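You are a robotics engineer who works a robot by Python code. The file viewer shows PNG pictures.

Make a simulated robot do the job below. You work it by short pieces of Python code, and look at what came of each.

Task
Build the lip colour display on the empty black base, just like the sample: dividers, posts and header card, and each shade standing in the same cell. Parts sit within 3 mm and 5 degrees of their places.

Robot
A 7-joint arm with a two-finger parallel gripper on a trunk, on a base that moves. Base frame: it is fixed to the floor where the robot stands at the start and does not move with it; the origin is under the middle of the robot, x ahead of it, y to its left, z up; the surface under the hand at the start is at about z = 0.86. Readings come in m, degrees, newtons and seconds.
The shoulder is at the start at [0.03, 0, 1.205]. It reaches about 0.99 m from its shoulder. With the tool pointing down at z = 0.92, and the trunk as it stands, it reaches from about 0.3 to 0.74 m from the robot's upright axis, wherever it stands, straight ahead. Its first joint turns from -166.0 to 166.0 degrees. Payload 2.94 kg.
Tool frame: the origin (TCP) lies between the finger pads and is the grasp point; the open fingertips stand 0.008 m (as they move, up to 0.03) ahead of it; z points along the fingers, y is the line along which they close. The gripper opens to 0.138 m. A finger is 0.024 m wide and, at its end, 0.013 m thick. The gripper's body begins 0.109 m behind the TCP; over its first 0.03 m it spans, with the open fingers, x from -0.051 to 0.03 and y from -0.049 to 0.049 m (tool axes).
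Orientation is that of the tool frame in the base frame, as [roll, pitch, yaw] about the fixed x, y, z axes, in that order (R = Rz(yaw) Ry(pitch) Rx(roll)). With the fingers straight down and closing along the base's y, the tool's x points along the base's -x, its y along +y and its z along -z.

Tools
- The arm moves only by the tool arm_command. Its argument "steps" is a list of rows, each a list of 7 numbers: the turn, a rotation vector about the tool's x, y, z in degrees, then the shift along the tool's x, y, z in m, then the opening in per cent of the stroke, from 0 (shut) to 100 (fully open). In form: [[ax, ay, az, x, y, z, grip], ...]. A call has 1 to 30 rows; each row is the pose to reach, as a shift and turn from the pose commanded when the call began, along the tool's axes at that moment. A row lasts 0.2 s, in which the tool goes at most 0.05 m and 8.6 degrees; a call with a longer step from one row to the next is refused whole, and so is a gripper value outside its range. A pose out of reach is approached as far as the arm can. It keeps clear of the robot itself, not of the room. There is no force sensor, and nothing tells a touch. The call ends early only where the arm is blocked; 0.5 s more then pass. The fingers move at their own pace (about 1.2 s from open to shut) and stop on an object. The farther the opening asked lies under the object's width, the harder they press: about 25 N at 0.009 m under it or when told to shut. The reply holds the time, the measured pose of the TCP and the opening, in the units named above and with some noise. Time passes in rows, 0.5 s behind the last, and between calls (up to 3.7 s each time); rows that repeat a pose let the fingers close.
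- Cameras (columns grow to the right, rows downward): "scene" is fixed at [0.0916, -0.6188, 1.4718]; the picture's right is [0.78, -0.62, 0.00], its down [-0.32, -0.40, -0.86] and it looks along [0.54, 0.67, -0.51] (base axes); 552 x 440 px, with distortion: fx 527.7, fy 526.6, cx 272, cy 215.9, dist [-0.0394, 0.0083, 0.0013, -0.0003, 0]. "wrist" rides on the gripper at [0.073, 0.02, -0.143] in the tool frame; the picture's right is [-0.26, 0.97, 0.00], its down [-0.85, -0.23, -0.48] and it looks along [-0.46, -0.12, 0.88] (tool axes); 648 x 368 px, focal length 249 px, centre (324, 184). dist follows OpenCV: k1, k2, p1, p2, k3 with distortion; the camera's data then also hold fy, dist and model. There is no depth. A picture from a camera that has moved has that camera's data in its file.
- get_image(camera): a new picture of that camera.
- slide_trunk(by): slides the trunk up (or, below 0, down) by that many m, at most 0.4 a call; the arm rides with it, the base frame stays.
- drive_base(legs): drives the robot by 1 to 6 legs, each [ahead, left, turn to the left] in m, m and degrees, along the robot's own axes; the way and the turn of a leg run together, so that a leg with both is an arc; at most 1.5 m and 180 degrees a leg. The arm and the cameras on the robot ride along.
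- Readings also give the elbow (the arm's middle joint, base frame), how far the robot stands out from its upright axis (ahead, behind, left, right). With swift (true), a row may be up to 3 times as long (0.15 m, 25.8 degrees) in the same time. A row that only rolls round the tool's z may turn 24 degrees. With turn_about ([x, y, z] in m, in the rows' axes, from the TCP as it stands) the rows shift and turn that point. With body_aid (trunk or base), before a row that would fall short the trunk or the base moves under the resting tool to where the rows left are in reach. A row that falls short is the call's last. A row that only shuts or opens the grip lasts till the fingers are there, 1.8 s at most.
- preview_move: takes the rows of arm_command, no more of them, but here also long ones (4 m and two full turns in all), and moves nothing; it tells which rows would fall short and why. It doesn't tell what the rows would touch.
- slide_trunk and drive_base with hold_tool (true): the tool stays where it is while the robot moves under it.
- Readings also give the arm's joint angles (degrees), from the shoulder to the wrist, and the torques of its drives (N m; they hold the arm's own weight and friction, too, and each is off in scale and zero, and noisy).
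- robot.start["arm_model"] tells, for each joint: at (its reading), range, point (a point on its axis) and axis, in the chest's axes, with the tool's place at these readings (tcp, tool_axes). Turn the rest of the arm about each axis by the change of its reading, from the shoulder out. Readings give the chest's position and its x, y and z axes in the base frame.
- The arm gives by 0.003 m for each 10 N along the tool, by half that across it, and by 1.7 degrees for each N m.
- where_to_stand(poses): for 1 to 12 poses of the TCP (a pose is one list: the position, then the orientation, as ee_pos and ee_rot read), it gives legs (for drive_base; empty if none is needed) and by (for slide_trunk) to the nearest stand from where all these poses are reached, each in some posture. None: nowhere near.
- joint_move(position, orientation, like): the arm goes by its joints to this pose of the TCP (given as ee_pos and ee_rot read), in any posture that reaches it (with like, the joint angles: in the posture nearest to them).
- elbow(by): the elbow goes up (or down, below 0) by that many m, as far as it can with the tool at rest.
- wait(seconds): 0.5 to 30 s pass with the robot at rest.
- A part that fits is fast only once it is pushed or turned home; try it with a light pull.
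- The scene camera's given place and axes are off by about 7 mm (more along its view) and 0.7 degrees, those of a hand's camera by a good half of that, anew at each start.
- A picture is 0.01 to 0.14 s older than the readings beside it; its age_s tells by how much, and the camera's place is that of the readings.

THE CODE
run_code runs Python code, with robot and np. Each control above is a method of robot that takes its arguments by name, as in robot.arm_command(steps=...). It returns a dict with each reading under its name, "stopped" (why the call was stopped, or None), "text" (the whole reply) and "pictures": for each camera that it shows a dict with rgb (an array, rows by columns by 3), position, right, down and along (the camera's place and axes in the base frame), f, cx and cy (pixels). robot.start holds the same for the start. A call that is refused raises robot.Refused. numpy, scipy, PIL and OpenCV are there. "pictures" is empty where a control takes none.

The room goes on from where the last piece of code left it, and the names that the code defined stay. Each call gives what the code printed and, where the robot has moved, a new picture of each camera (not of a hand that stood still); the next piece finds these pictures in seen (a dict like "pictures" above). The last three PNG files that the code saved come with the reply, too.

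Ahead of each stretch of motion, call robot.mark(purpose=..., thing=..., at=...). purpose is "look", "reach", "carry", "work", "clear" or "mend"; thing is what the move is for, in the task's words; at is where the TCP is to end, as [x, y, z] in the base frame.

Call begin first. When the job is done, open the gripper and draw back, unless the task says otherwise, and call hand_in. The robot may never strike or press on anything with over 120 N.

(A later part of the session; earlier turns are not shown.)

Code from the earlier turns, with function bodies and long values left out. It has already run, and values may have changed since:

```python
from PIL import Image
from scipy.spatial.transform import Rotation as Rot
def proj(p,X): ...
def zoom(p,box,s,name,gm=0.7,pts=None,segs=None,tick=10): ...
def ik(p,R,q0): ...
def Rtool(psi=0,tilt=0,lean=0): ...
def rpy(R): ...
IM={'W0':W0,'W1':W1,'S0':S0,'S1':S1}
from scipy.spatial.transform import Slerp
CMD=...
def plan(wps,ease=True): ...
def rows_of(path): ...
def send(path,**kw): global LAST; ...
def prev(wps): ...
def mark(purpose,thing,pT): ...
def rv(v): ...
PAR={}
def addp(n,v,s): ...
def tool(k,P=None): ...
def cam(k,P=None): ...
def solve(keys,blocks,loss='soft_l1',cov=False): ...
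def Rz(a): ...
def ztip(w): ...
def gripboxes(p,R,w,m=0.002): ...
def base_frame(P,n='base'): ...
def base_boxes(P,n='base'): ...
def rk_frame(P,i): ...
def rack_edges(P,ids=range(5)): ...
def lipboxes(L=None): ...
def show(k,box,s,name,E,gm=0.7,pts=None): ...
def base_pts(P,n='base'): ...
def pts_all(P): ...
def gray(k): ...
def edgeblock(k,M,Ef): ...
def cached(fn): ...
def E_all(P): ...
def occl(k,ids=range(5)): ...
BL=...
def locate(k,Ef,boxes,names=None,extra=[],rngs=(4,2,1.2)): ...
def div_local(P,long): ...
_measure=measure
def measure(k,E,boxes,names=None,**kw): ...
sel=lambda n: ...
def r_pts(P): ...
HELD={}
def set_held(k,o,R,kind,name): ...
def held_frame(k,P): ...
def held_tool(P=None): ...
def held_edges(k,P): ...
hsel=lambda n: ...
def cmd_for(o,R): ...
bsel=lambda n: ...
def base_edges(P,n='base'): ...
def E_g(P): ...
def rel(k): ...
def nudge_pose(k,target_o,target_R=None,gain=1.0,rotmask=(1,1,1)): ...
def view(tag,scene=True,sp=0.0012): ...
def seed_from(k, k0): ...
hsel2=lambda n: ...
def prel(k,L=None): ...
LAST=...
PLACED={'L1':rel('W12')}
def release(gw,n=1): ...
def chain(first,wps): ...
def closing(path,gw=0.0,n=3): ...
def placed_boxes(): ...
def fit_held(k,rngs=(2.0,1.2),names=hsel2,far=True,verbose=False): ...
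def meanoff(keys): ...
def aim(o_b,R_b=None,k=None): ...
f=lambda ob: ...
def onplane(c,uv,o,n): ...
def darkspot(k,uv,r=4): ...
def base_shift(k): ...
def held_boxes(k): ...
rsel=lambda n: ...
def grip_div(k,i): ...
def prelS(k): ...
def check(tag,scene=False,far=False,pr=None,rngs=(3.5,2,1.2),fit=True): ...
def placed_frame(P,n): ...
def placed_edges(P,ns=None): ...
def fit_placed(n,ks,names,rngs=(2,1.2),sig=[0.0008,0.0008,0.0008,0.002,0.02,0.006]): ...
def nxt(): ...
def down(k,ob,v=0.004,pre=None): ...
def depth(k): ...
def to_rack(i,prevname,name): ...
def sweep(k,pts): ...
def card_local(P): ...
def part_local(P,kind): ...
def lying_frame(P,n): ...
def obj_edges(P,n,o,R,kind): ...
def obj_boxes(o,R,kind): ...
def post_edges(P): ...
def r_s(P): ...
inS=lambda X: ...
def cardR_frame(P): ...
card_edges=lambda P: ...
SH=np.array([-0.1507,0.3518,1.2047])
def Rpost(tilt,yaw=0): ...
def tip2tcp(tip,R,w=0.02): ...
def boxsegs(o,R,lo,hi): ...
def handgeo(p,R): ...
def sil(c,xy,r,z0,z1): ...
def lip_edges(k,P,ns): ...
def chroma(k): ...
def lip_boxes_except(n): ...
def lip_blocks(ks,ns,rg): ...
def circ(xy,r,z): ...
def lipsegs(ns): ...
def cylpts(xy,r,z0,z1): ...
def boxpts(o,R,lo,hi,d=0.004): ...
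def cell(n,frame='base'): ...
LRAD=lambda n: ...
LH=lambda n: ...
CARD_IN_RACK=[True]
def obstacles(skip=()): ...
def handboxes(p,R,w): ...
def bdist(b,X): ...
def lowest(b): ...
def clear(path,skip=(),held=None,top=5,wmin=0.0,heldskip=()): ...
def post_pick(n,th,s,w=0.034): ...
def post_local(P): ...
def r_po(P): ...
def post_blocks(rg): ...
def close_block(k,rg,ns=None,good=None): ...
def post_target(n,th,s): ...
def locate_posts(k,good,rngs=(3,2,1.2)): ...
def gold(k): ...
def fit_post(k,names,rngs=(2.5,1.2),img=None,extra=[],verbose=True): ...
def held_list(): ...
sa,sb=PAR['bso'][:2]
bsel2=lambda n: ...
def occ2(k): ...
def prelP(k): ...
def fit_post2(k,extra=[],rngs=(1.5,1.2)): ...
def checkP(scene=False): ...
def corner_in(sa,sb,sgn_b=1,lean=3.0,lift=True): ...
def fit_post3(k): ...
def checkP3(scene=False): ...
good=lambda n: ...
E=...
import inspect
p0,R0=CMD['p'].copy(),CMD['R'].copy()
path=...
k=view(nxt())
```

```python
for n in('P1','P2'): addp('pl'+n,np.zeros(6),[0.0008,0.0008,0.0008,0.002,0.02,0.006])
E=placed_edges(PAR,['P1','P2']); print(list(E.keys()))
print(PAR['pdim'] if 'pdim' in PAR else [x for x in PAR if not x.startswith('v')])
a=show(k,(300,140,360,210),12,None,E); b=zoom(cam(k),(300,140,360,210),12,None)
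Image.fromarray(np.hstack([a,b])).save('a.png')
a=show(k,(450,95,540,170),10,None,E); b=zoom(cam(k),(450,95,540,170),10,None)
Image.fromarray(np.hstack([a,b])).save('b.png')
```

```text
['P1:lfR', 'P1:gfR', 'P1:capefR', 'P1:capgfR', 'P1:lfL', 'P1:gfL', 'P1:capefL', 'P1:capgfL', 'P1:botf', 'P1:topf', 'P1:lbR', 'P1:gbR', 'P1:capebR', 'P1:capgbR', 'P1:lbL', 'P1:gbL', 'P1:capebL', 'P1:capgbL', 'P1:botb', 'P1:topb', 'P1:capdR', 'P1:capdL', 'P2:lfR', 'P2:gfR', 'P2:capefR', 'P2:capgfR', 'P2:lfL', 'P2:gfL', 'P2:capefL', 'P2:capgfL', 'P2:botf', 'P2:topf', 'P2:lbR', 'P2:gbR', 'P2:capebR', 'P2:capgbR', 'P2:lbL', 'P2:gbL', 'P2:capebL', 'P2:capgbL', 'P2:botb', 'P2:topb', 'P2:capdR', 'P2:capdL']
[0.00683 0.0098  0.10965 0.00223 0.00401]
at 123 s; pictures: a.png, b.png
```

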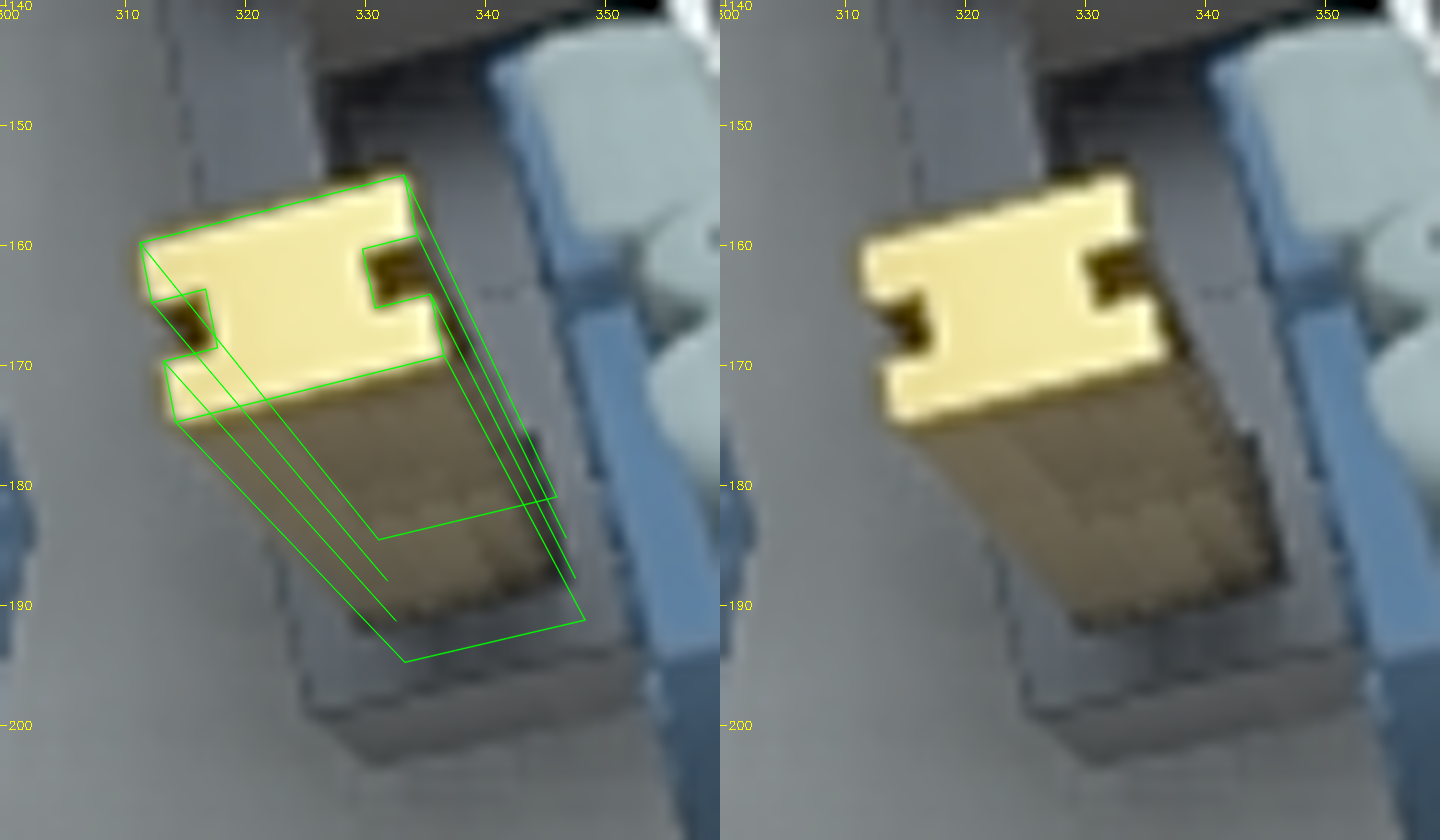

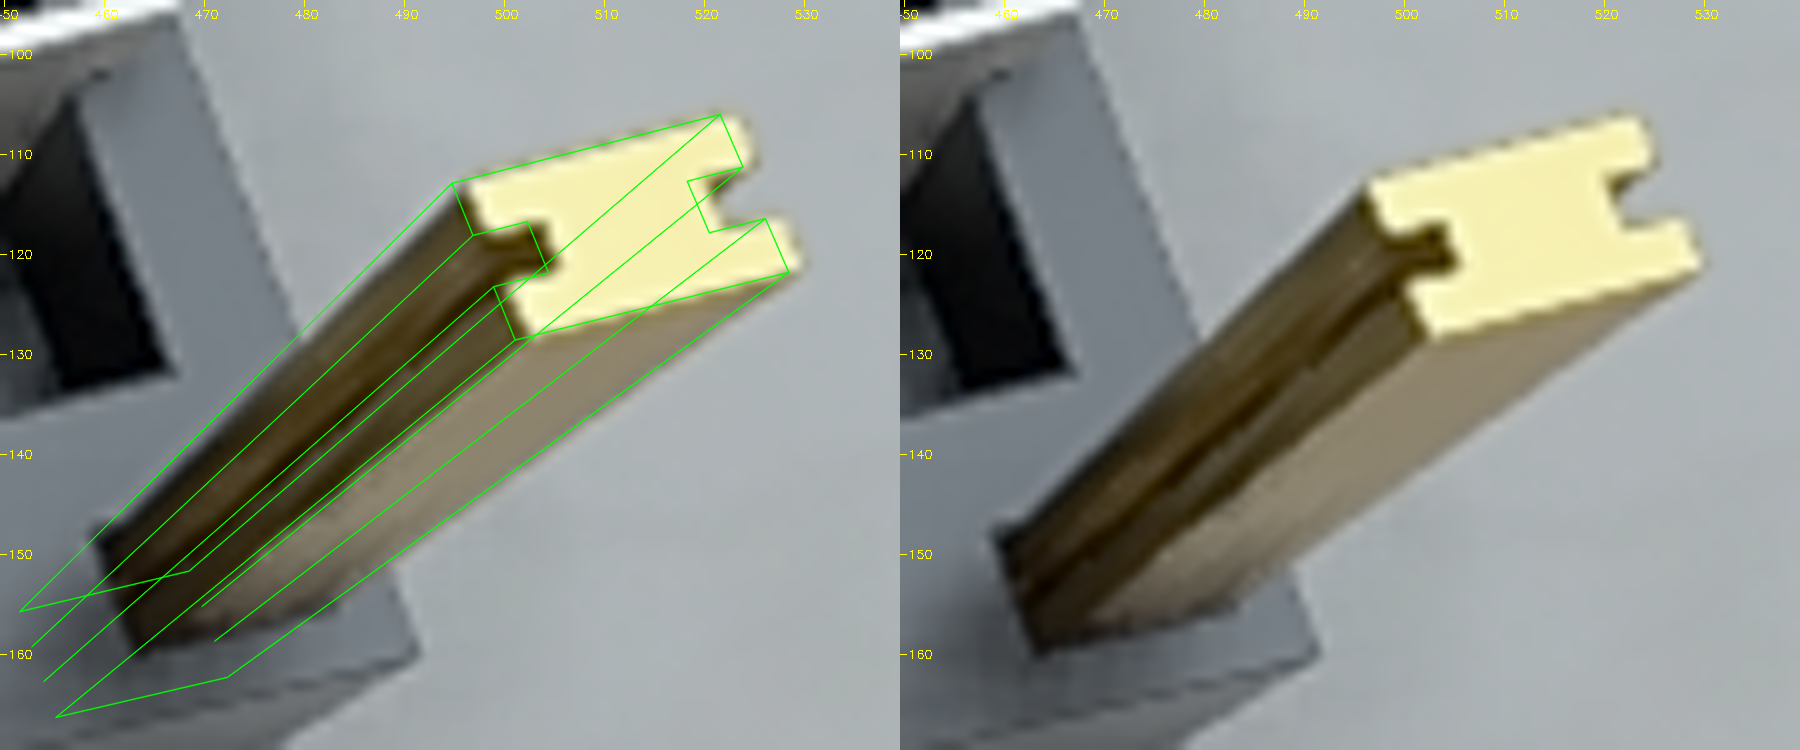

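```python
def fit_tops(ks,ns=('P1','P2'),rngs=(2.0,1.2),occ=None,commit=True):
    for n in ns:
        # the top moves, the foot stays: parameters da, db, dz, yaw of the top
        addp('tp'+n,np.zeros(4),[0.002,0.002,0.0002,0.02])
        def fr(P,n=n):
            o,R=PLACED[n]; d=P['tp'+n]; return o+[0,0,d[2]],rv([-d[1]/0.11,d[0]/0.11,d[3]])@R
        def Ef(P,n=n):
            o,R=fr(P); bo,bR=base_frame(P); return obj_edges(P,n,bo+bR@o,bR@R,'post')
        for rg in rngs:
            bs=[edgeblock(k,_measure(k,Ef(PAR),occ(k) if occ else [],names=lambda m:'cap' in m or 'top' in m,rng=rg,trim=1.1,step=1.0,pol=None),Ef) for k in ks]
            sd=solve(['tp'+n],bs,loss='cauchy')
        o,R=fr(PAR); print(n,'top',np.round((o+R@[0,0,PAR['pdim'][2]])*1000,2),'yaw',np.round(np.degrees(np.arctan2(R[1,0],R[0,0])),2),'sd',np.round(sd['tp'+n]*1000,2),[b(PAR,True) for b in bs])
        if commit: PLACED[n]=(o,R)
fit_tops(['W59'])
for kk in IM:
    if 'v'+kk in PAR or kk[0]=='S':
        try:
            c=cam(kk); o,R=cardR_frame(PAR); X=np.array([o+R@[0,s*0.067,z] for s in(-1,1) for z in(0.02,0.126)])
            if ((X-c['position'])@c['along']).min()<0.03: continue
            uv=proj(c,X); ins=((uv[:,0]>3)&(uv[:,0]<645)&(uv[:,1]>3)&(uv[:,1]<330)).sum()
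            if kk[0]=='W' and ins>=2: print(kk,ins,np.round(c['position'],2),np.round(uv).astype(int).tolist())
        except Exception as e: pass
```

```text
P1 top [80.76 76.21 80.27] yaw -0.14 sd [0.07 0.12 0.18 4.76] [{'P1:capdL': (0.02, 3), 'P1:capdR': (-0.02, 3), 'P1:capebL': (0.0, 3), 'P1:capebR': (0.01, 3), 'P1:capefL': (-0.0, 3), 'P1:capefR': (0.01, 3), 'P1:capgbL': (0.2, 3), 'P1:capgbR': (0.09, 3), 'P1:capgfL': (-0.31, 3), 'P1:capgfR': (-0.05, 3), 'P1:topb': (0.23, 25), 'P1:topf': (-0.29, 25)}]
P2 top [ 80.33 -75.28  80.9 ] yaw -0.14 sd [0.07 0.06 0.19 5.39] [{'P2:capdL': (-0.01, 2), 'P2:capdR': (-0.13, 2), 'P2:capebL': (0.0, 3), 'P2:capebR': (-0.04, 2), 'P2:capefL': (-0.06, 2), 'P2:capefR': (0.09, 2), 'P2:capgbL': (-0.02, 2), 'P2:capgbR': (0.02, 2), 'P2:capgfL': (0.11, 2), 'P2:capgfR': (0.06, 2), 'P2:topb': (0.04, 20), 'P2:topf': (-0.07, 20)}]
W0 4 [ 0.39 -0.05  1.33] [[333, 242], [335, 280], [361, 277], [367, 317]]
W1 4 [0.   0.23 1.33] [[409, 286], [423, 326], [462, 277], [487, 316]]
W2 4 [0.17 0.2  1.33] [[411, 236], [428, 273], [472, 224], [503, 259]]
W3 4 [0.31 0.26 1.22] [[229, 213], [199, 262], [295, 253], [287, 307]]
W4 4 [0.42 0.28 1.13] [[172, 107], [76, 142], [231, 216], [189, 290]]
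W5 2 [0.42 0.28 1.06] [[121, 126], [-93, 205], [207, 257], [135, 385]]
W6 2 [0.42 0.28 1.06] [[118, 127], [-99, 207], [206, 257], [132, 387]]
W14 3 [0.51 0.28 1.06] [[233, 93], [124, 144], [295, 239], [275, 366]]
W23 2 [0.33 0.29 1.06] [[20, 157], [-267, 255], [126, 275], [10, 406]]
W29 2 [0.38 0.28 1.07] [[69, 142], [-184, 230], [166, 266], [70, 395]]
W36 3 [0.47 0.28 1.06] [[175, 109], [6, 174], [250, 248], [201, 377]]
W42 4 [0.18 0.17 0.96] [[421, 192], [443, 262], [508, 174], [539, 243]]
W43 4 [0.18 0.17 0.94] [[425, 204], [449, 276], [514, 186], [546, 258]]
W44 4 [0.18 0.17 0.94] [[425, 205], [448, 277], [514, 187], [546, 259]]
W53 4 [0.17 0.12 0.97] [[477, 201], [509, 273], [571, 180], [618, 253]]
W54 4 [0.18 0.12 0.96] [[480, 210], [513, 285], [577, 190], [625, 266]]
W55 4 [0.18 0.12 0.96] [[479, 210], [513, 286], [576, 190], [624, 266]]
at 123 s; pictures: none, as the robot has not moved
```

```python
o,R=cardR_frame(PAR); top=o+R@[0,0,PAR['cdim'][2]]; print(top)
Rg=Rtool(90+np.degrees(PAR['cardR'][2]))
ph=top+[0,0,0.012+ztip(0.02)]-np.array([0.0015,0,-0.0005])
p0,R0=CMD['p'],CMD['R']
Rm=Slerp([0,1],Rot.from_matrix([R0,Rg]))
wp=[dict(p=p0+[0.05,-0.03,0.05],R=Rm(0.25).as_matrix(),r=0.04),dict(p=ph+[-0.03,0.01,0.03],R=Rm(0.93).as_matrix(),g=0.02,r=0.03),dict(p=ph,R=Rg,v=0.03)]
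path=plan(wp); clear(path,top=7); prev(wp)
q=np.array(LAST['joint angles'])
for p,R,w in path[::2]+[path[-1]]:
    q,e=ik(p-SH,R,q); print(np.round(p,3),np.round(q),round(e,2))
```

```text
[0.57983 0.35673 0.98958]
clearance mm: [('card', np.float64(14.7), 'tip+', 13.0), ('P2', np.float64(25.3), 'tip+', 0.0), ('base', np.float64(100.0), 'tip-', 0.0), ('rack', np.float64(119.9), 'tip-', 13.0), ('sample', np.float64(134.2), 'mid+', 0.0), ('table', np.float64(139.2), 'tip-', 0.0)]
14 rows: every row is in reach
[0.326 0.47  1.031] [  6.  59.  33.  66. -15. 100.  22.] 0.0
[0.359 0.45  1.06 ] [  6.  57.  35.  61. -22. 103.   7.] 0.0
[0.398 0.432 1.071] [  6.  58.  37.  56. -28. 102.  -9.] 0.0
[0.441 0.413 1.068] [  7.  59.  38.  52. -33.  99. -25.] 0.0
[0.483 0.395 1.066] [  9.  61.  40.  48. -37.  94. -42.] 0.0
[0.526 0.376 1.063] [ 10.  63.  42.  43. -40.  90. -59.] 0.0
[0.568 0.36  1.042] [ 10.  69.  44.  32. -41.  87. -76.] 0.0
[0.578 0.357 1.032] [  9.  72.  44.  27. -42.  88. -80.] 0.0
at 123 s; pictures: scene, wrist
```

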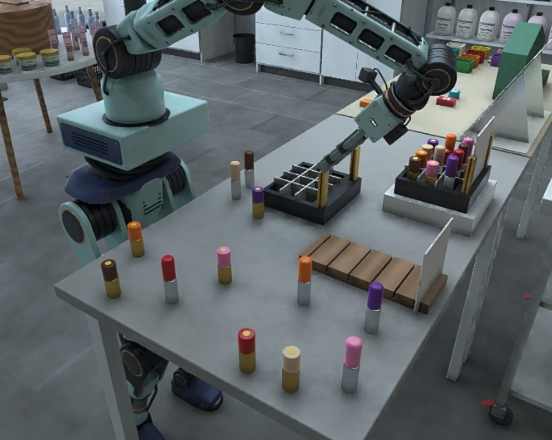

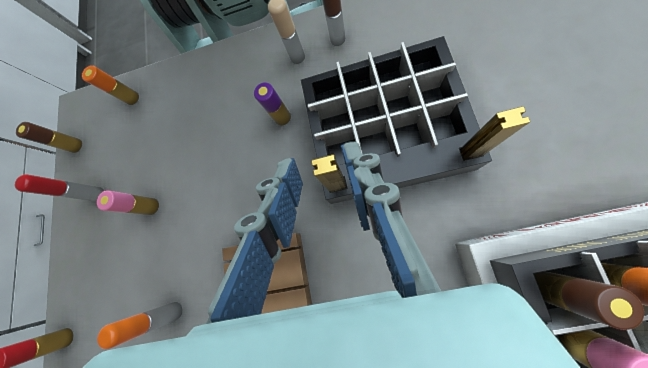

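```python
mark('reach','header card',ph); send(path)
k=view(nxt()); print(k)
E=card_edges(PAR)
show(k,(180,0,520,368),3,'a.png',E); zoom(cam(k),(180,0,520,368),3,'b.png')
```

```text
t 126.4 stop None cmd [0.57833 0.35673 1.03208] err mm [-1.2 -0.9 -0.1] deg [ 0.    0.2  -0.11] w 0.0198 q [9.1, 72.1, 44.7, 27.7, -42.0, 87.8, -79.5] tq [0.7, -23.88, 2.35, -4.22, -0.13, -0.05, 0.24] chestz 1.2058 {"joints allow a turn about the tool's z of": [260.0, -90.0]}
W60
at 126 s; pictures: scene, wrist, a.png, b.png
```

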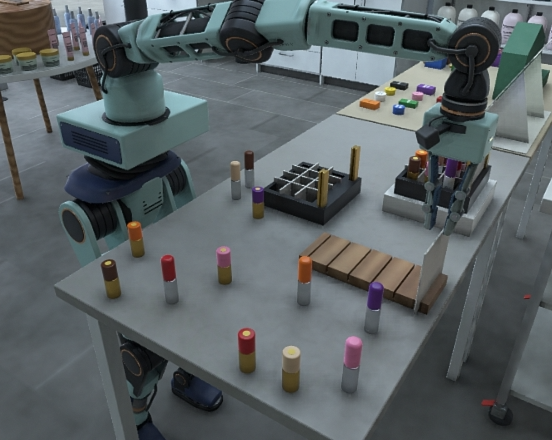

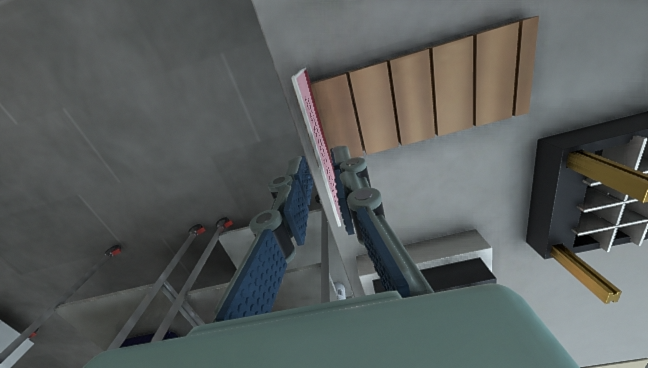

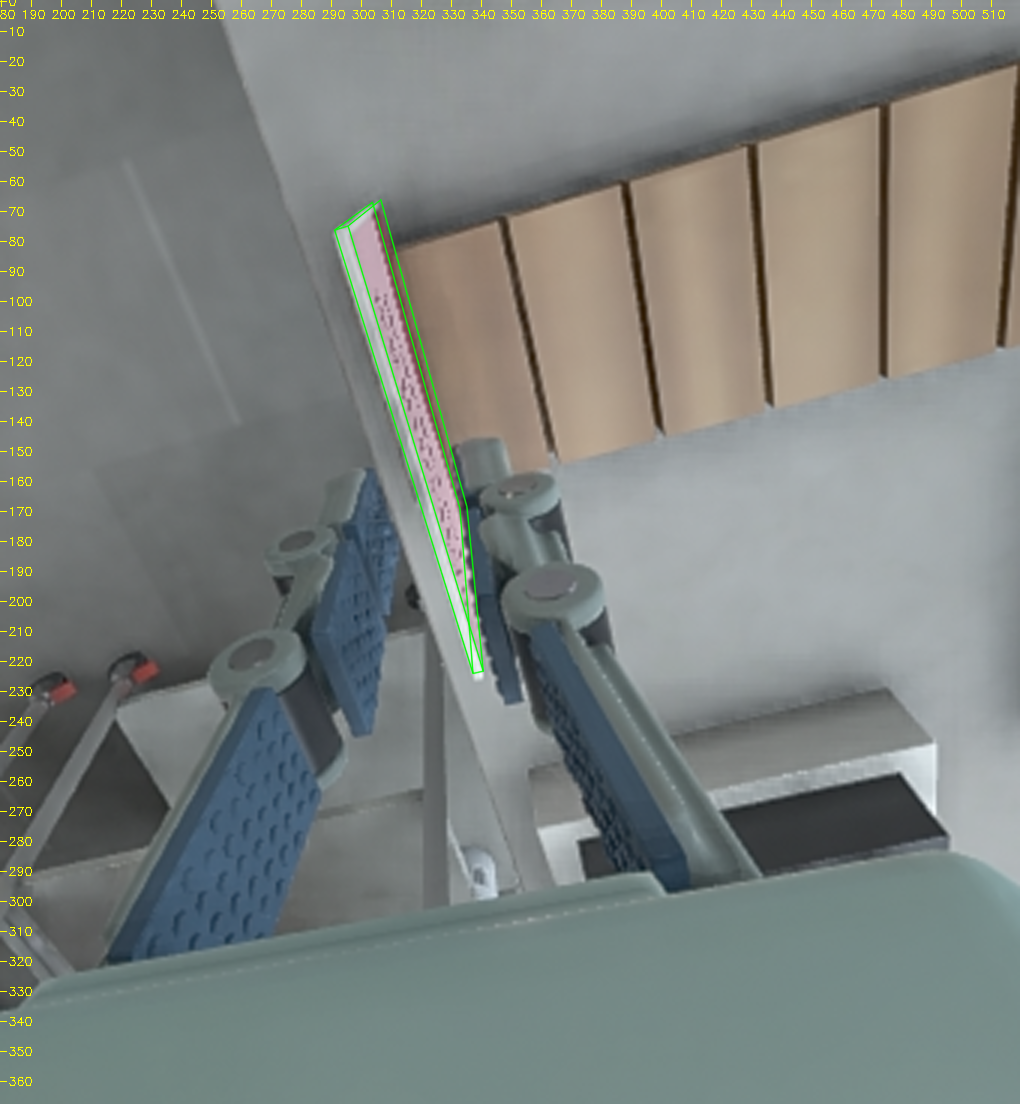

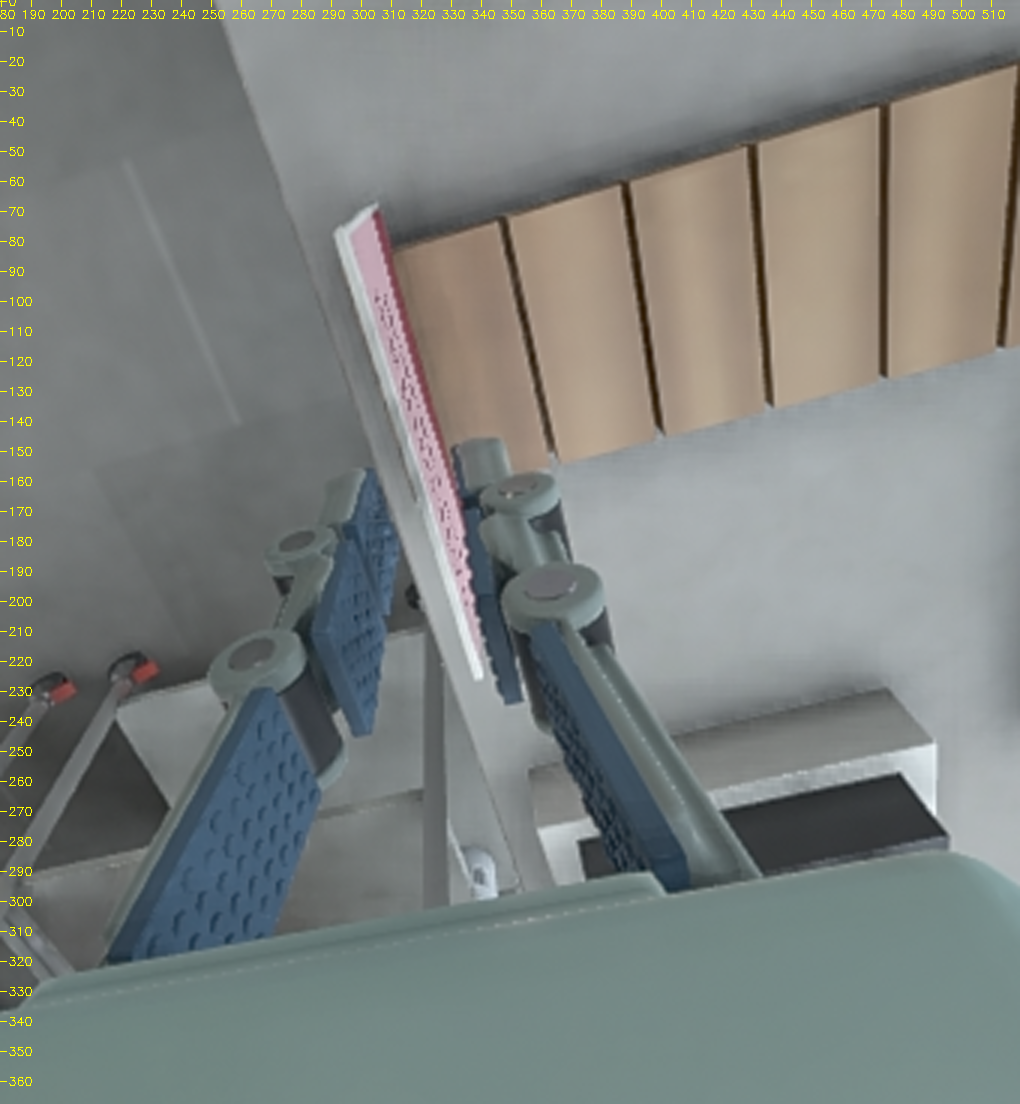

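```python
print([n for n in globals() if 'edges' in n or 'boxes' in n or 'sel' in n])
print(list(rack_edges(PAR).keys()))
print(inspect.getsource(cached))
a=show(k,(280,55,325,100),14,None,E); b=zoom(cam(k),(280,55,325,100),14,None)
c=show(k,(315,195,360,240),14,None,E); d=zoom(cam(k),(315,195,360,240),14,None)
Image.fromarray(np.vstack([np.hstack([a,b]),np.hstack([c,d])])).save('a.png')
ims=[]
for kk,box in(('W55',(460,170,640,300)),('W44',(400,165,580,295)),('W3',(170,195,350,325))):
    ims.append(np.hstack([show(kk,box,4,None,E),zoom(cam(kk),box,4,None)]))
Image.fromarray(np.vstack(ims)).save('b.png')
```

```text
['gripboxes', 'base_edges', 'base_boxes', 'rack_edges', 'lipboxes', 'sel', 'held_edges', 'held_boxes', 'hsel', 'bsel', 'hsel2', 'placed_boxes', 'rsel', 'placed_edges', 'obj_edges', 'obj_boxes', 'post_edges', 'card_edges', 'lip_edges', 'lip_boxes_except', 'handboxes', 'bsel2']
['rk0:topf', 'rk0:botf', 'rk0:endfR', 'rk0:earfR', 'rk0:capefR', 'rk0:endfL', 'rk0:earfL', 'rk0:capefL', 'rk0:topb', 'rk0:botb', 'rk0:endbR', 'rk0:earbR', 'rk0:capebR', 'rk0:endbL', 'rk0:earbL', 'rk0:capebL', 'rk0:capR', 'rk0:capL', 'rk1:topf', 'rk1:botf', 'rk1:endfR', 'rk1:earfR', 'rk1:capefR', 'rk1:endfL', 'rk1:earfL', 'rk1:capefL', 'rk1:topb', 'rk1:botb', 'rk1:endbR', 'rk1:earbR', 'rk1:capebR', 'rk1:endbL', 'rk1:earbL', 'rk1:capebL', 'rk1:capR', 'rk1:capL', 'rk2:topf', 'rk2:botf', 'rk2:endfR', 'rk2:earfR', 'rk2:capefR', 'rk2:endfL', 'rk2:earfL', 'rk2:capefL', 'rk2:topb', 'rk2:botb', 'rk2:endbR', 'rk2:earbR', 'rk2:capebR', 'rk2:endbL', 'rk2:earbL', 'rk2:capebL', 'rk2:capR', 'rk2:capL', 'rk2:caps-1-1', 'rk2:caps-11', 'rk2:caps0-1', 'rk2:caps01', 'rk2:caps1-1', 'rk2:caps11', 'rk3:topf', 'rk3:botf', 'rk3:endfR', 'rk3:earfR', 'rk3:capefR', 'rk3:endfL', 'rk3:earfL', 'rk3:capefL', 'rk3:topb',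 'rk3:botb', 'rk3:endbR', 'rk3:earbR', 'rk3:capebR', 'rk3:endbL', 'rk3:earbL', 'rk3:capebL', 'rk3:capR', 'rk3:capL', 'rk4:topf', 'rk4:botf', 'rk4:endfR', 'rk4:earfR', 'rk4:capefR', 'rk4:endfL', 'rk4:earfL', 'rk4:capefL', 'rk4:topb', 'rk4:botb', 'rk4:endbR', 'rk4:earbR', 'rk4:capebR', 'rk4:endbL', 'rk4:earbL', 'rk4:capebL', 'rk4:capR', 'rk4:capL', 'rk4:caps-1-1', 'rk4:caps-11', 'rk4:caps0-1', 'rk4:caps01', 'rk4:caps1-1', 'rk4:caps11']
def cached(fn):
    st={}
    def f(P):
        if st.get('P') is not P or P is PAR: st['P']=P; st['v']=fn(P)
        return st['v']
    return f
at 126 s; pictures: a.png, b.png
```

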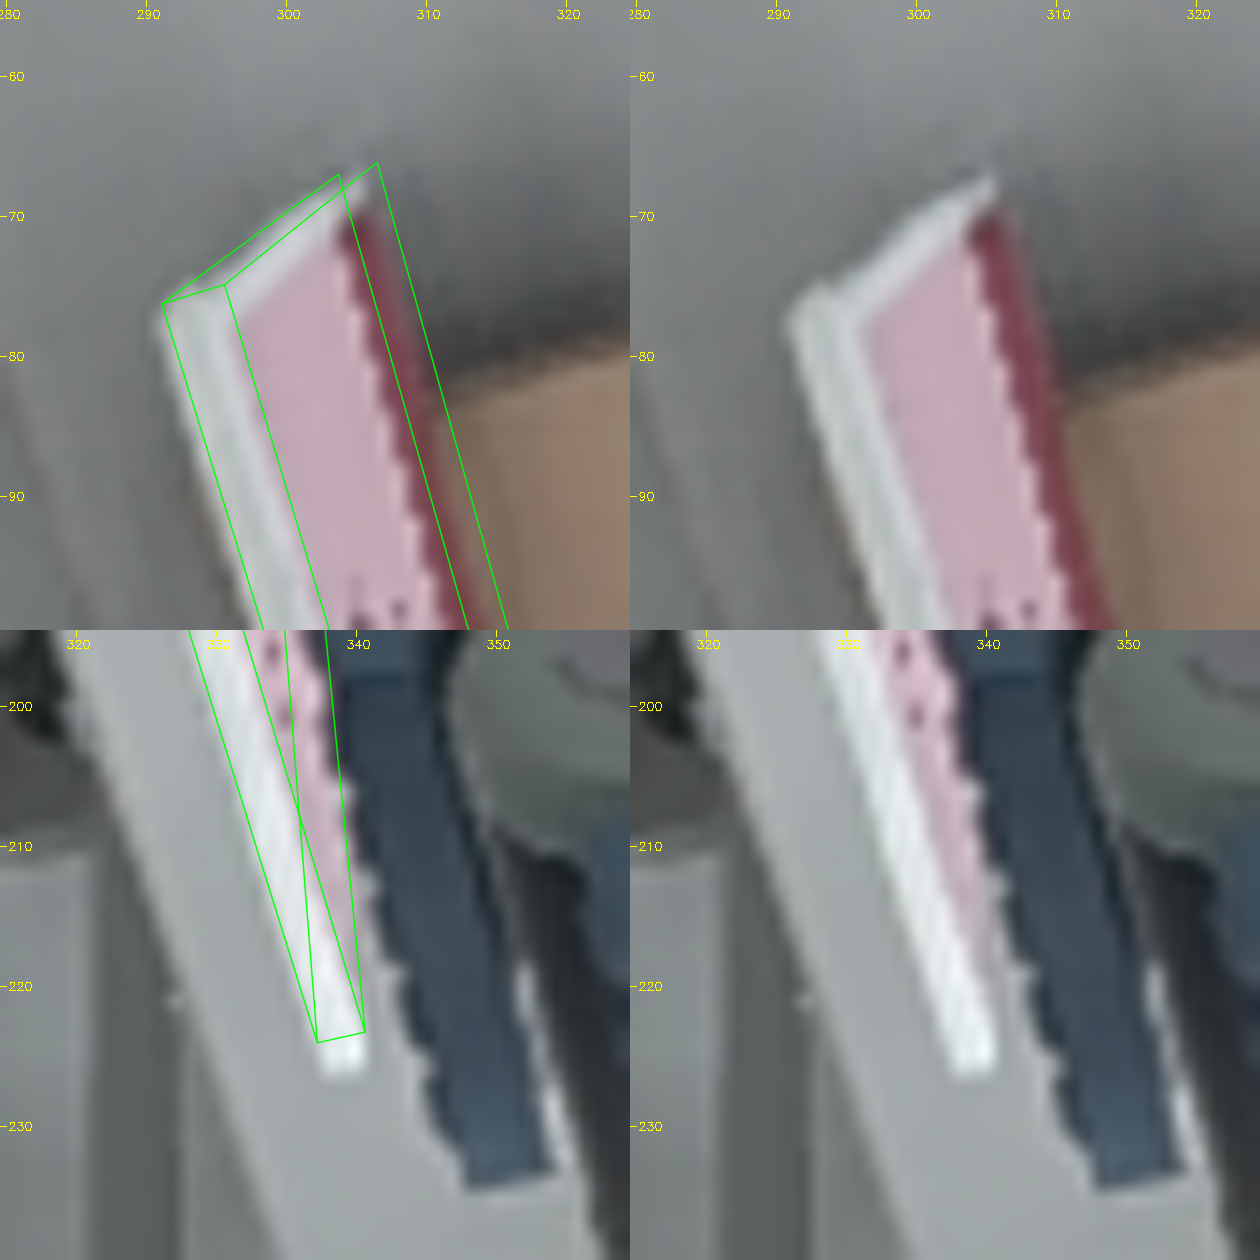

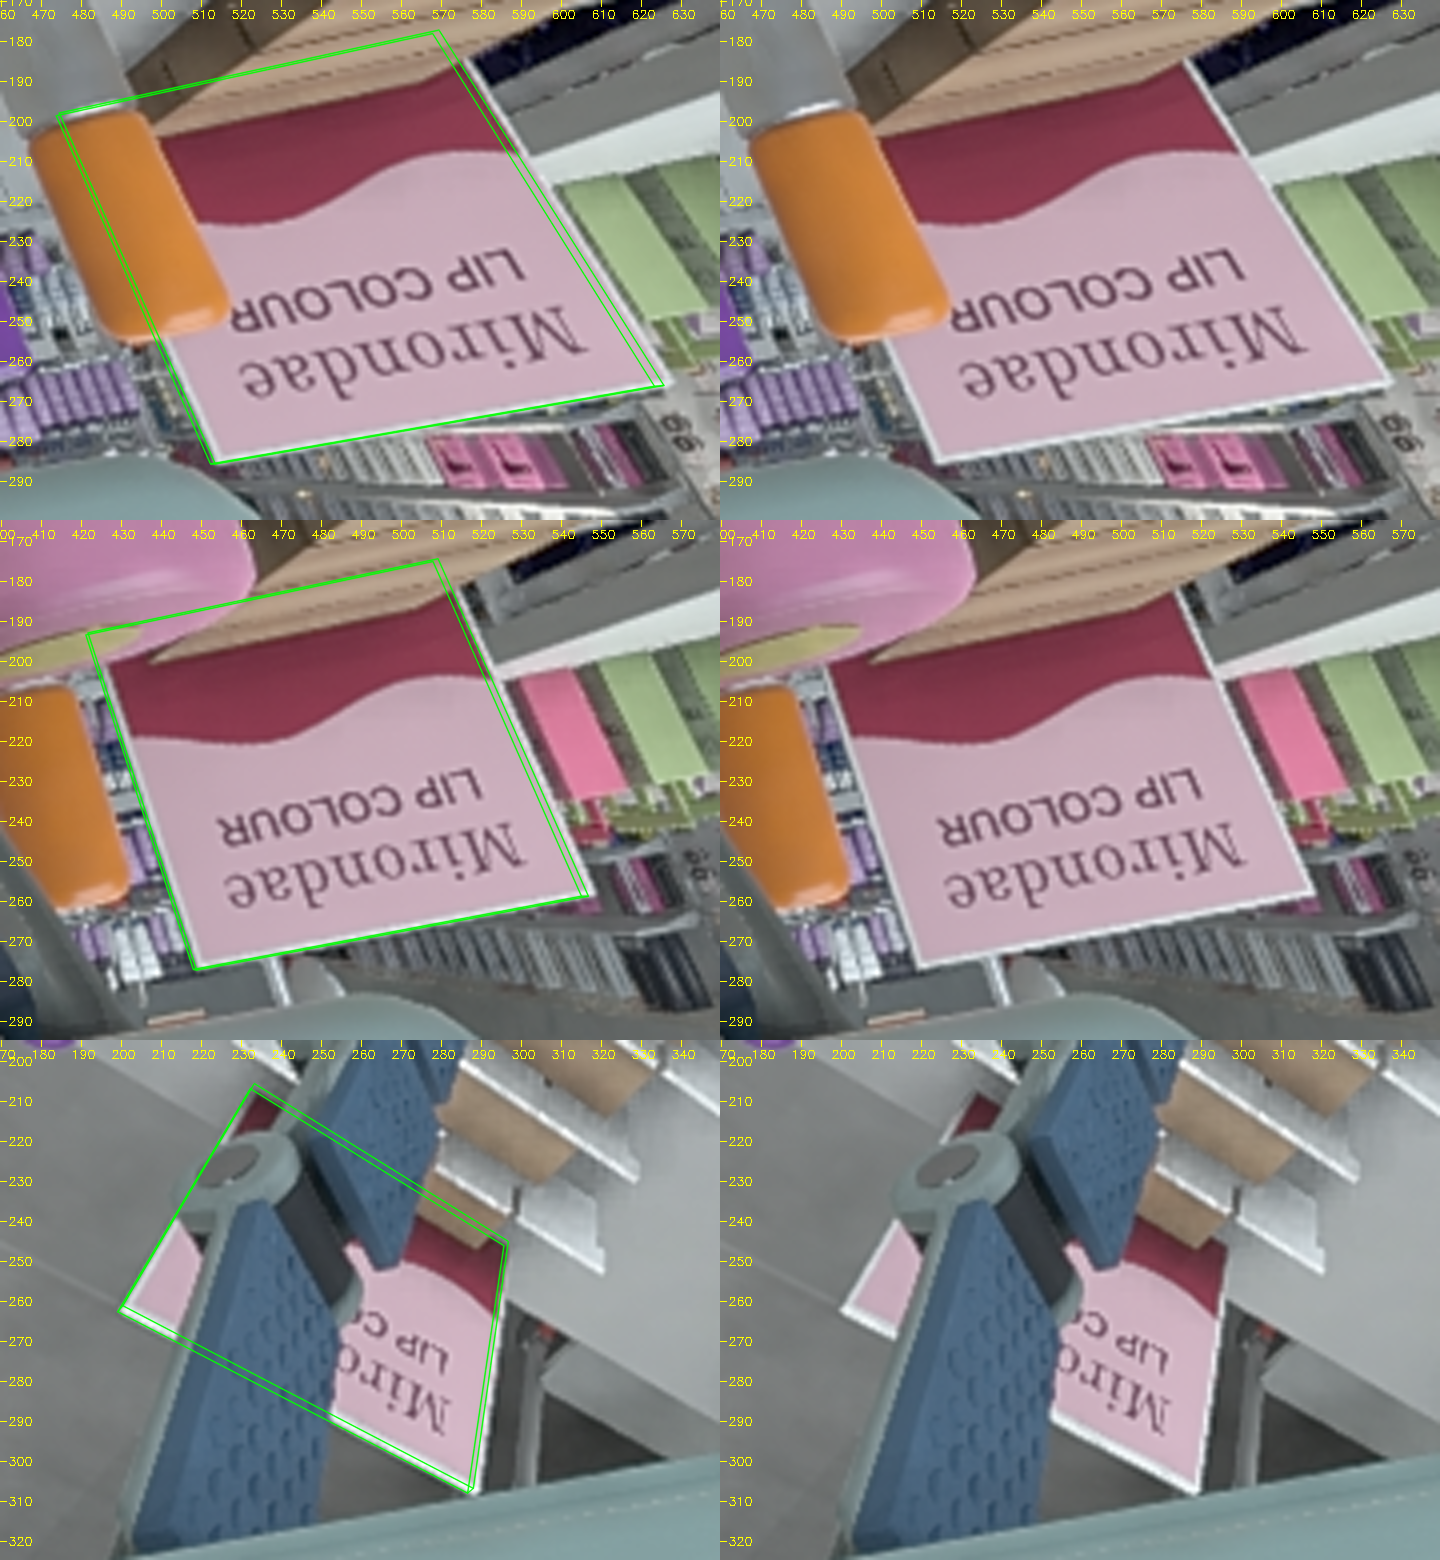

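```python
seed_from(k,'W59'); locate(k,base_edges,occ2,bsel2)
print(BL[k](PAR,True))
def silnames(kk):
    # the card's outline edges as seen from this view
    c=cam(kk)['position']; o,R=cardR_frame(PAR); x=R.T@(c-o); t,w,h=PAR['cdim']; s=[]
    s.append('endbR' if x[1]<-w else 'endfR'); s.append('endbL' if x[1]>w else 'endfL'); s.append('topb' if x[2]>h else 'topf')
    if kk=='W60': s+=['capR','capL']
    return ['card:'+n for n in s]
PAR['cdim'][:2]=[0.0013,0.0683]; PAR['cardR'][1]+=0.0012
addp('cdim',PAR['cdim'],[0.0002,0.002,0.002]); addp('cardR',PAR['cardR'],[0.002,0.002,0.01,0.01])
ks=['W60','W3','W4','W14','W36','W42','W44','W53','W55']
for rg in(2.5,1.5,1.2):
    bs=[]
    for kk in ks:
        B=gripboxes(*tool(kk),IM[kk]['rd']['gripper_width'],m=0.001)+lip_boxes_except('')+[(np.array([0.47,0.36,0.86]),np.eye(3),[-0.13,-0.05,0],[0.13,0.05,0.023])]
        sn=silnames(kk)
        bs.append(edgeblock(kk,measure(kk,card_edges(PAR),B,names=lambda n:n in sn,rng=rg),card_edges))
    sd=solve(['cardR','cdim'],bs,loss='cauchy')
print(PAR['cardR'],PAR['cdim'],sd)
for kk,b in zip(ks,bs): print(kk,b(PAR,True))
o,R=cardR_frame(PAR); p,Rt=tool(k); top=o+R@[0,0,PAR['cdim'][2]]; print('top in tool',Rt.T@(top-p)*1000, Rt.T@R)
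E=card_edges(PAR)
a=show(k,(280,55,325,100),14,None,E); c=show(k,(315,195,360,240),14,None,E); Image.fromarray(np.hstack([a,c])).save('a.png')
show(k,(510,100,648,320),5,'b.png',{**base_edges(PAR),**placed_edges(PAR,['P1','P2'])})
```

```text
W60 tool [0.57769 0.3557  1.03265] minus cmd mm [-0.64 -1.03  0.57] deg [-0.07  0.19 -0.17] sd [0.3  0.29 0.46 0.81 0.88 0.78] read-cmd [-0.1  -0.72  0.59]
{'base:iB': (0.13, 14), 'base:iL': (0.02, 8), 'base:iR': (0.04, 3), 'base:oB': (-0.18, 23), 'base:oL': (-0.11, 8), 'base:oR': (0.12, 23), 'base:srB': (-0.27, 1), 'base:srR': (-0.01, 4), 'base:tB': (0.06, 30), 'base:tR': (-0.09, 43)}
[ 0.57927  0.35832 -0.00639  0.00377] [0.00115 0.06826 0.12656] {'cardR': array([0.00028, 0.00013, 0.0009 , 0.00196]), 'cdim': array([0.00016, 0.00013, 0.00005])}
W60 {'card:capR': (-1.19, 2), 'card:endbR': (-0.15, 4), 'card:topb': (-0.44, 45)}
W3 {'card:endfL': (0.15, 8)}
W4 {'card:endbR': (0.06, 39), 'card:endfL': (-0.25, 12), 'card:topb': (0.41, 71)}
W14 {'card:endbR': (-0.03, 50), 'card:topb': (0.41, 42)}
W36 {'card:endbR': (0.0, 77), 'card:topb': (-0.47, 53)}
W42 {'card:endbR': (-0.43, 1), 'card:endfL': (-0.67, 22)}
W44 {'card:endbR': (0.68, 5), 'card:endfL': (0.14, 16)}
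W53 {'card:endfL': (-0.16, 33), 'card:topf': (0.49, 4)}
W55 {'card:endfL': (0.57, 35)}
top in tool [-2.69494 -2.16326 42.29369] [[-0.0051  -0.99999  0.00116]
 [-0.99999  0.0051  -0.00044]
 [ 0.00044 -0.00117 -1.     ]]
at 126 s; pictures: a.png, b.png
```

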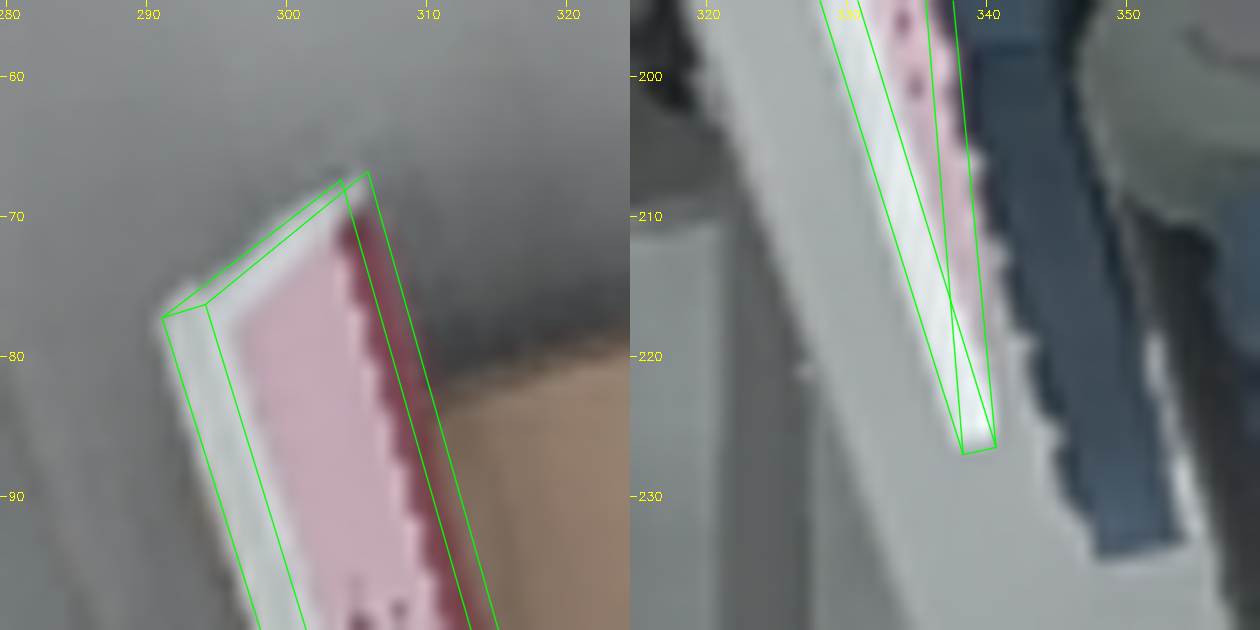

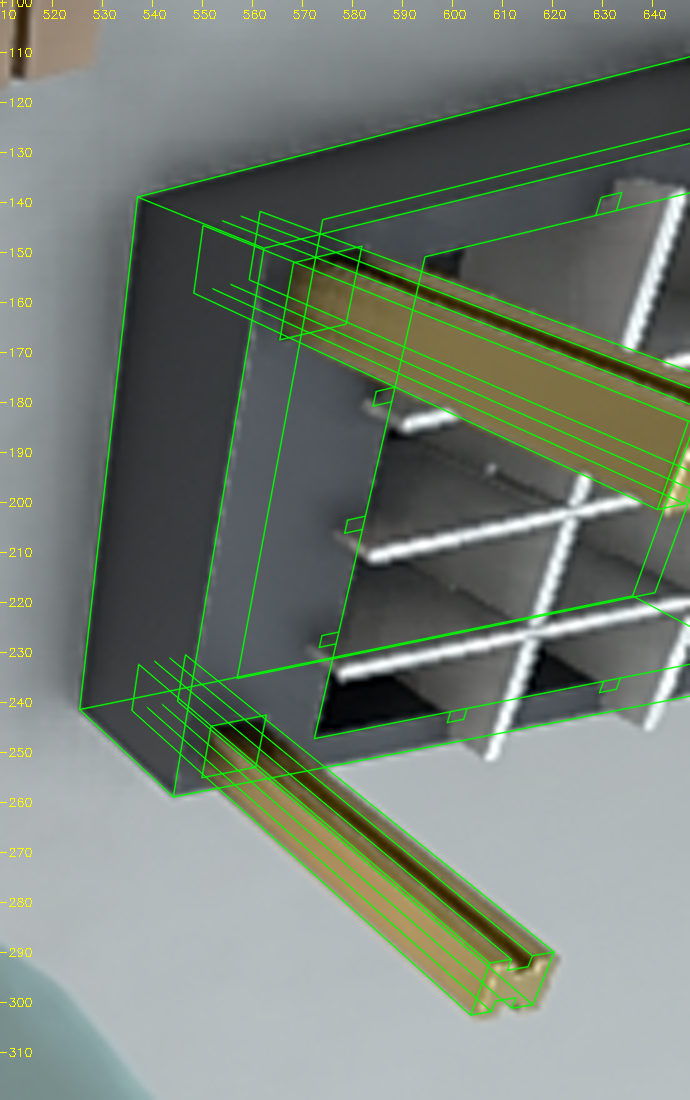

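```python
o,R=cardR_frame(PAR); top=o+R@[0,0,PAR['cdim'][2]]+[0.0002,-0.0004,0]
Rg=Rtool(90+np.degrees(PAR['cardR'][2]))
pg=top+[0,0,-0.038+0.0295]-np.array([-0.0003,-0.0007,0.0004])
wp=[dict(p=[pg[0],pg[1],CMD['p'][2]-0.012],R=Rg,g=0.017,v=0.02,r=0.005),dict(p=pg,g=0.012,v=0.02)]
path=closing(plan(wp),0.0,2); clear(path,skip=('card',)); print(len(path))
mark('reach','header card',pg); send(path)
k=view(nxt()); seed_from(k,'W60'); locate(k,base_edges,occ2,bsel2)
E=card_edges(PAR)
a=show(k,(250,0,380,260),5,None,E); b=zoom(cam(k),(250,0,380,260),5,None); Image.fromarray(np.hstack([a,b])).save('a.png')
```

```text
clearance mm: [('rack', np.float64(69.8), 'tip-', 3.0), ('table', np.float64(91.8), 'tip-', 3.0)]
6
t 128.5 stop None cmd [0.58025 0.35862 0.98145] err mm [-1.  -0.   0.6] deg [-0.1   0.1   0.37] w 0.0029 q [10.0, 74.7, 43.5, 31.5, -42.1, 82.0, -78.7] tq [0.18, -24.08, 3.14, -4.4, -0.01, 0.07, 0.15] chestz 1.2058 {"joints allow a turn about the tool's z of": [260.0, -90.0]}
W61 tool [0.57968 0.35863 0.98098] minus cmd mm [-0.56  0.01 -0.47] deg [-0.04 -0.01  0.19] sd [0.35 0.34 0.43 0.8  0.9  0.82] read-cmd [-0.09  0.78 -0.21]
at 129 s; pictures: scene, wrist, a.png
```

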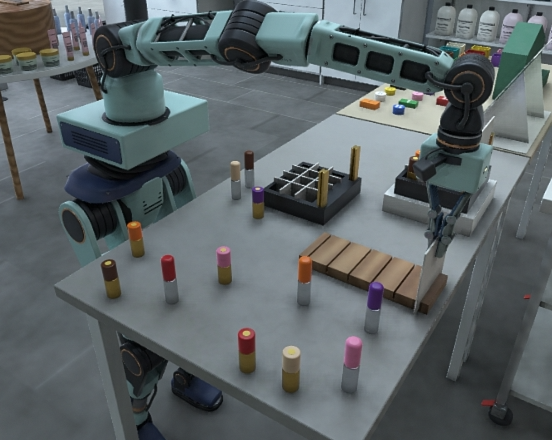

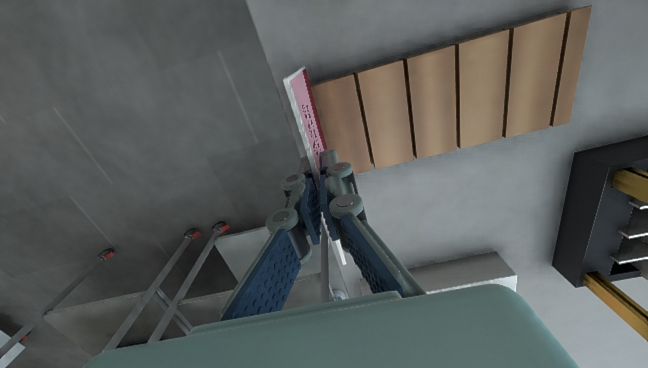

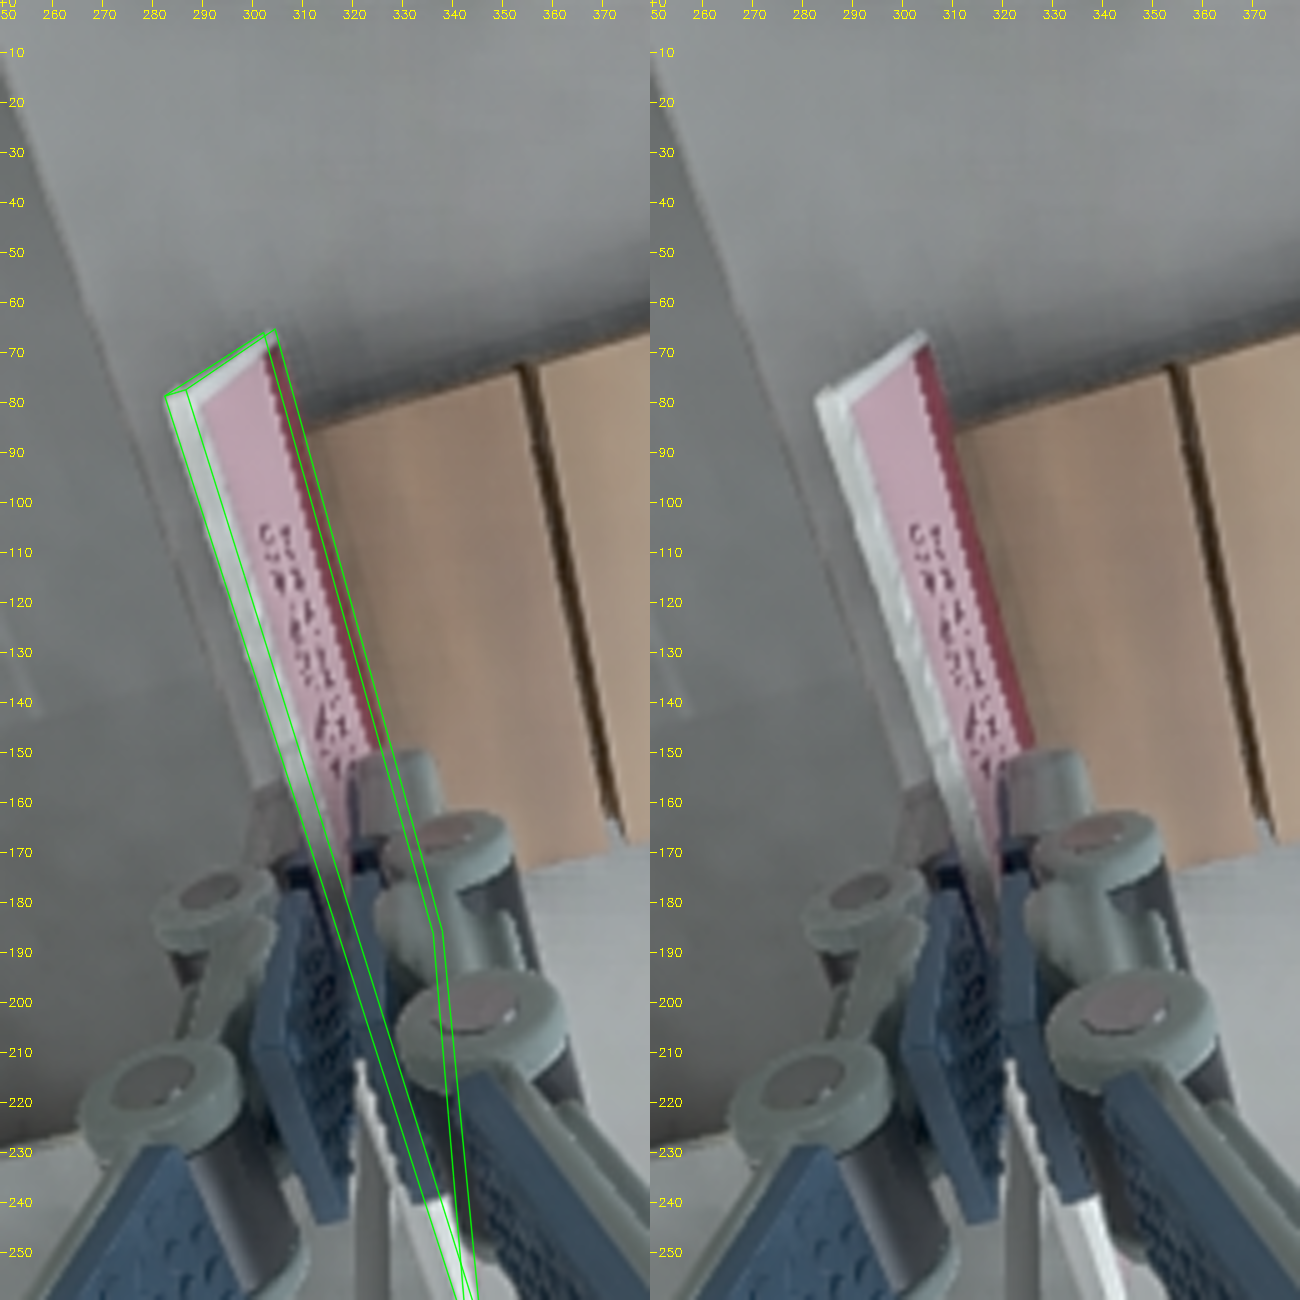

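```python
PAR['cdim'][0]=0.0015; PAR['cdim'][1]=0.0685
o,R=cardR_frame(PAR); set_held(k,o+[0,-0.0003,0],R,'card','C1'); CARD_IN_RACK[0]=False
print(np.round(HELD['o']*1000,2),np.round(HELD['R'],4))
print(list(held_edges(k,PAR).keys()))
OFFB=np.array([0.0015,0.0001,-0.0005])
def ptop(n): o,R=PLACED[n]; return o+R@[0,0,PAR['pdim'][2]]
mid=(ptop('P1')+ptop('P2'))/2; dv=ptop('P1')-ptop('P2'); yawc=-np.arctan2(dv[0],dv[1]); print(mid,np.degrees(yawc))
pc,Rc=aim(mid+[0,0,0.005],Rz(yawc))
p0=CMD['p']
wp=[dict(p=p0+[0,0,0.028],v=0.014,r=0),dict(p=p0+[-0.005,0.002,0.06],v=0.03,r=0.015),dict(p=pc+[0.10,-0.065,0.015],R=Rc,r=0.06),dict(p=pc+[0,0,0.02],r=0.015,v=0.04),dict(p=pc,v=0.012)]
path=plan(wp); clear(path[3:],held=held_list(),top=8); prev(wp); print(pc)
```

```text
[  0.53   0.44 117.19] [[ 0.0033 -1.      0.0006]
 [-1.     -0.0033 -0.004 ]
 [ 0.004  -0.0006 -1.    ]]
['held:topf', 'held:botf', 'held:endfR', 'held:endfL', 'held:topb', 'held:botb', 'held:endbR', 'held:endbL', 'held:capR', 'held:capL']
[0.08055 0.00047 0.08059] -0.16209052551248304
clearance mm: [('P2', np.float64(5.0), 'held0', 10.0), ('P1', np.float64(5.6), 'held0', 10.0), ('rack', np.float64(47.9), 'held0', 0.0), ('sample', np.float64(66.2), 'held0', 5.5), ('purpleS', np.float64(73.5), 'held0', 0.0), ('S1', np.float64(75.1), 'held0', 10.0), ('S2', np.float64(75.7), 'held0', 10.0), ('S3', np.float64(76.2), 'held0', 10.0)]
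14 rows: every row is in reach
[0.2921  0.55048 1.10339]
at 129 s; pictures: scene, wrist
```

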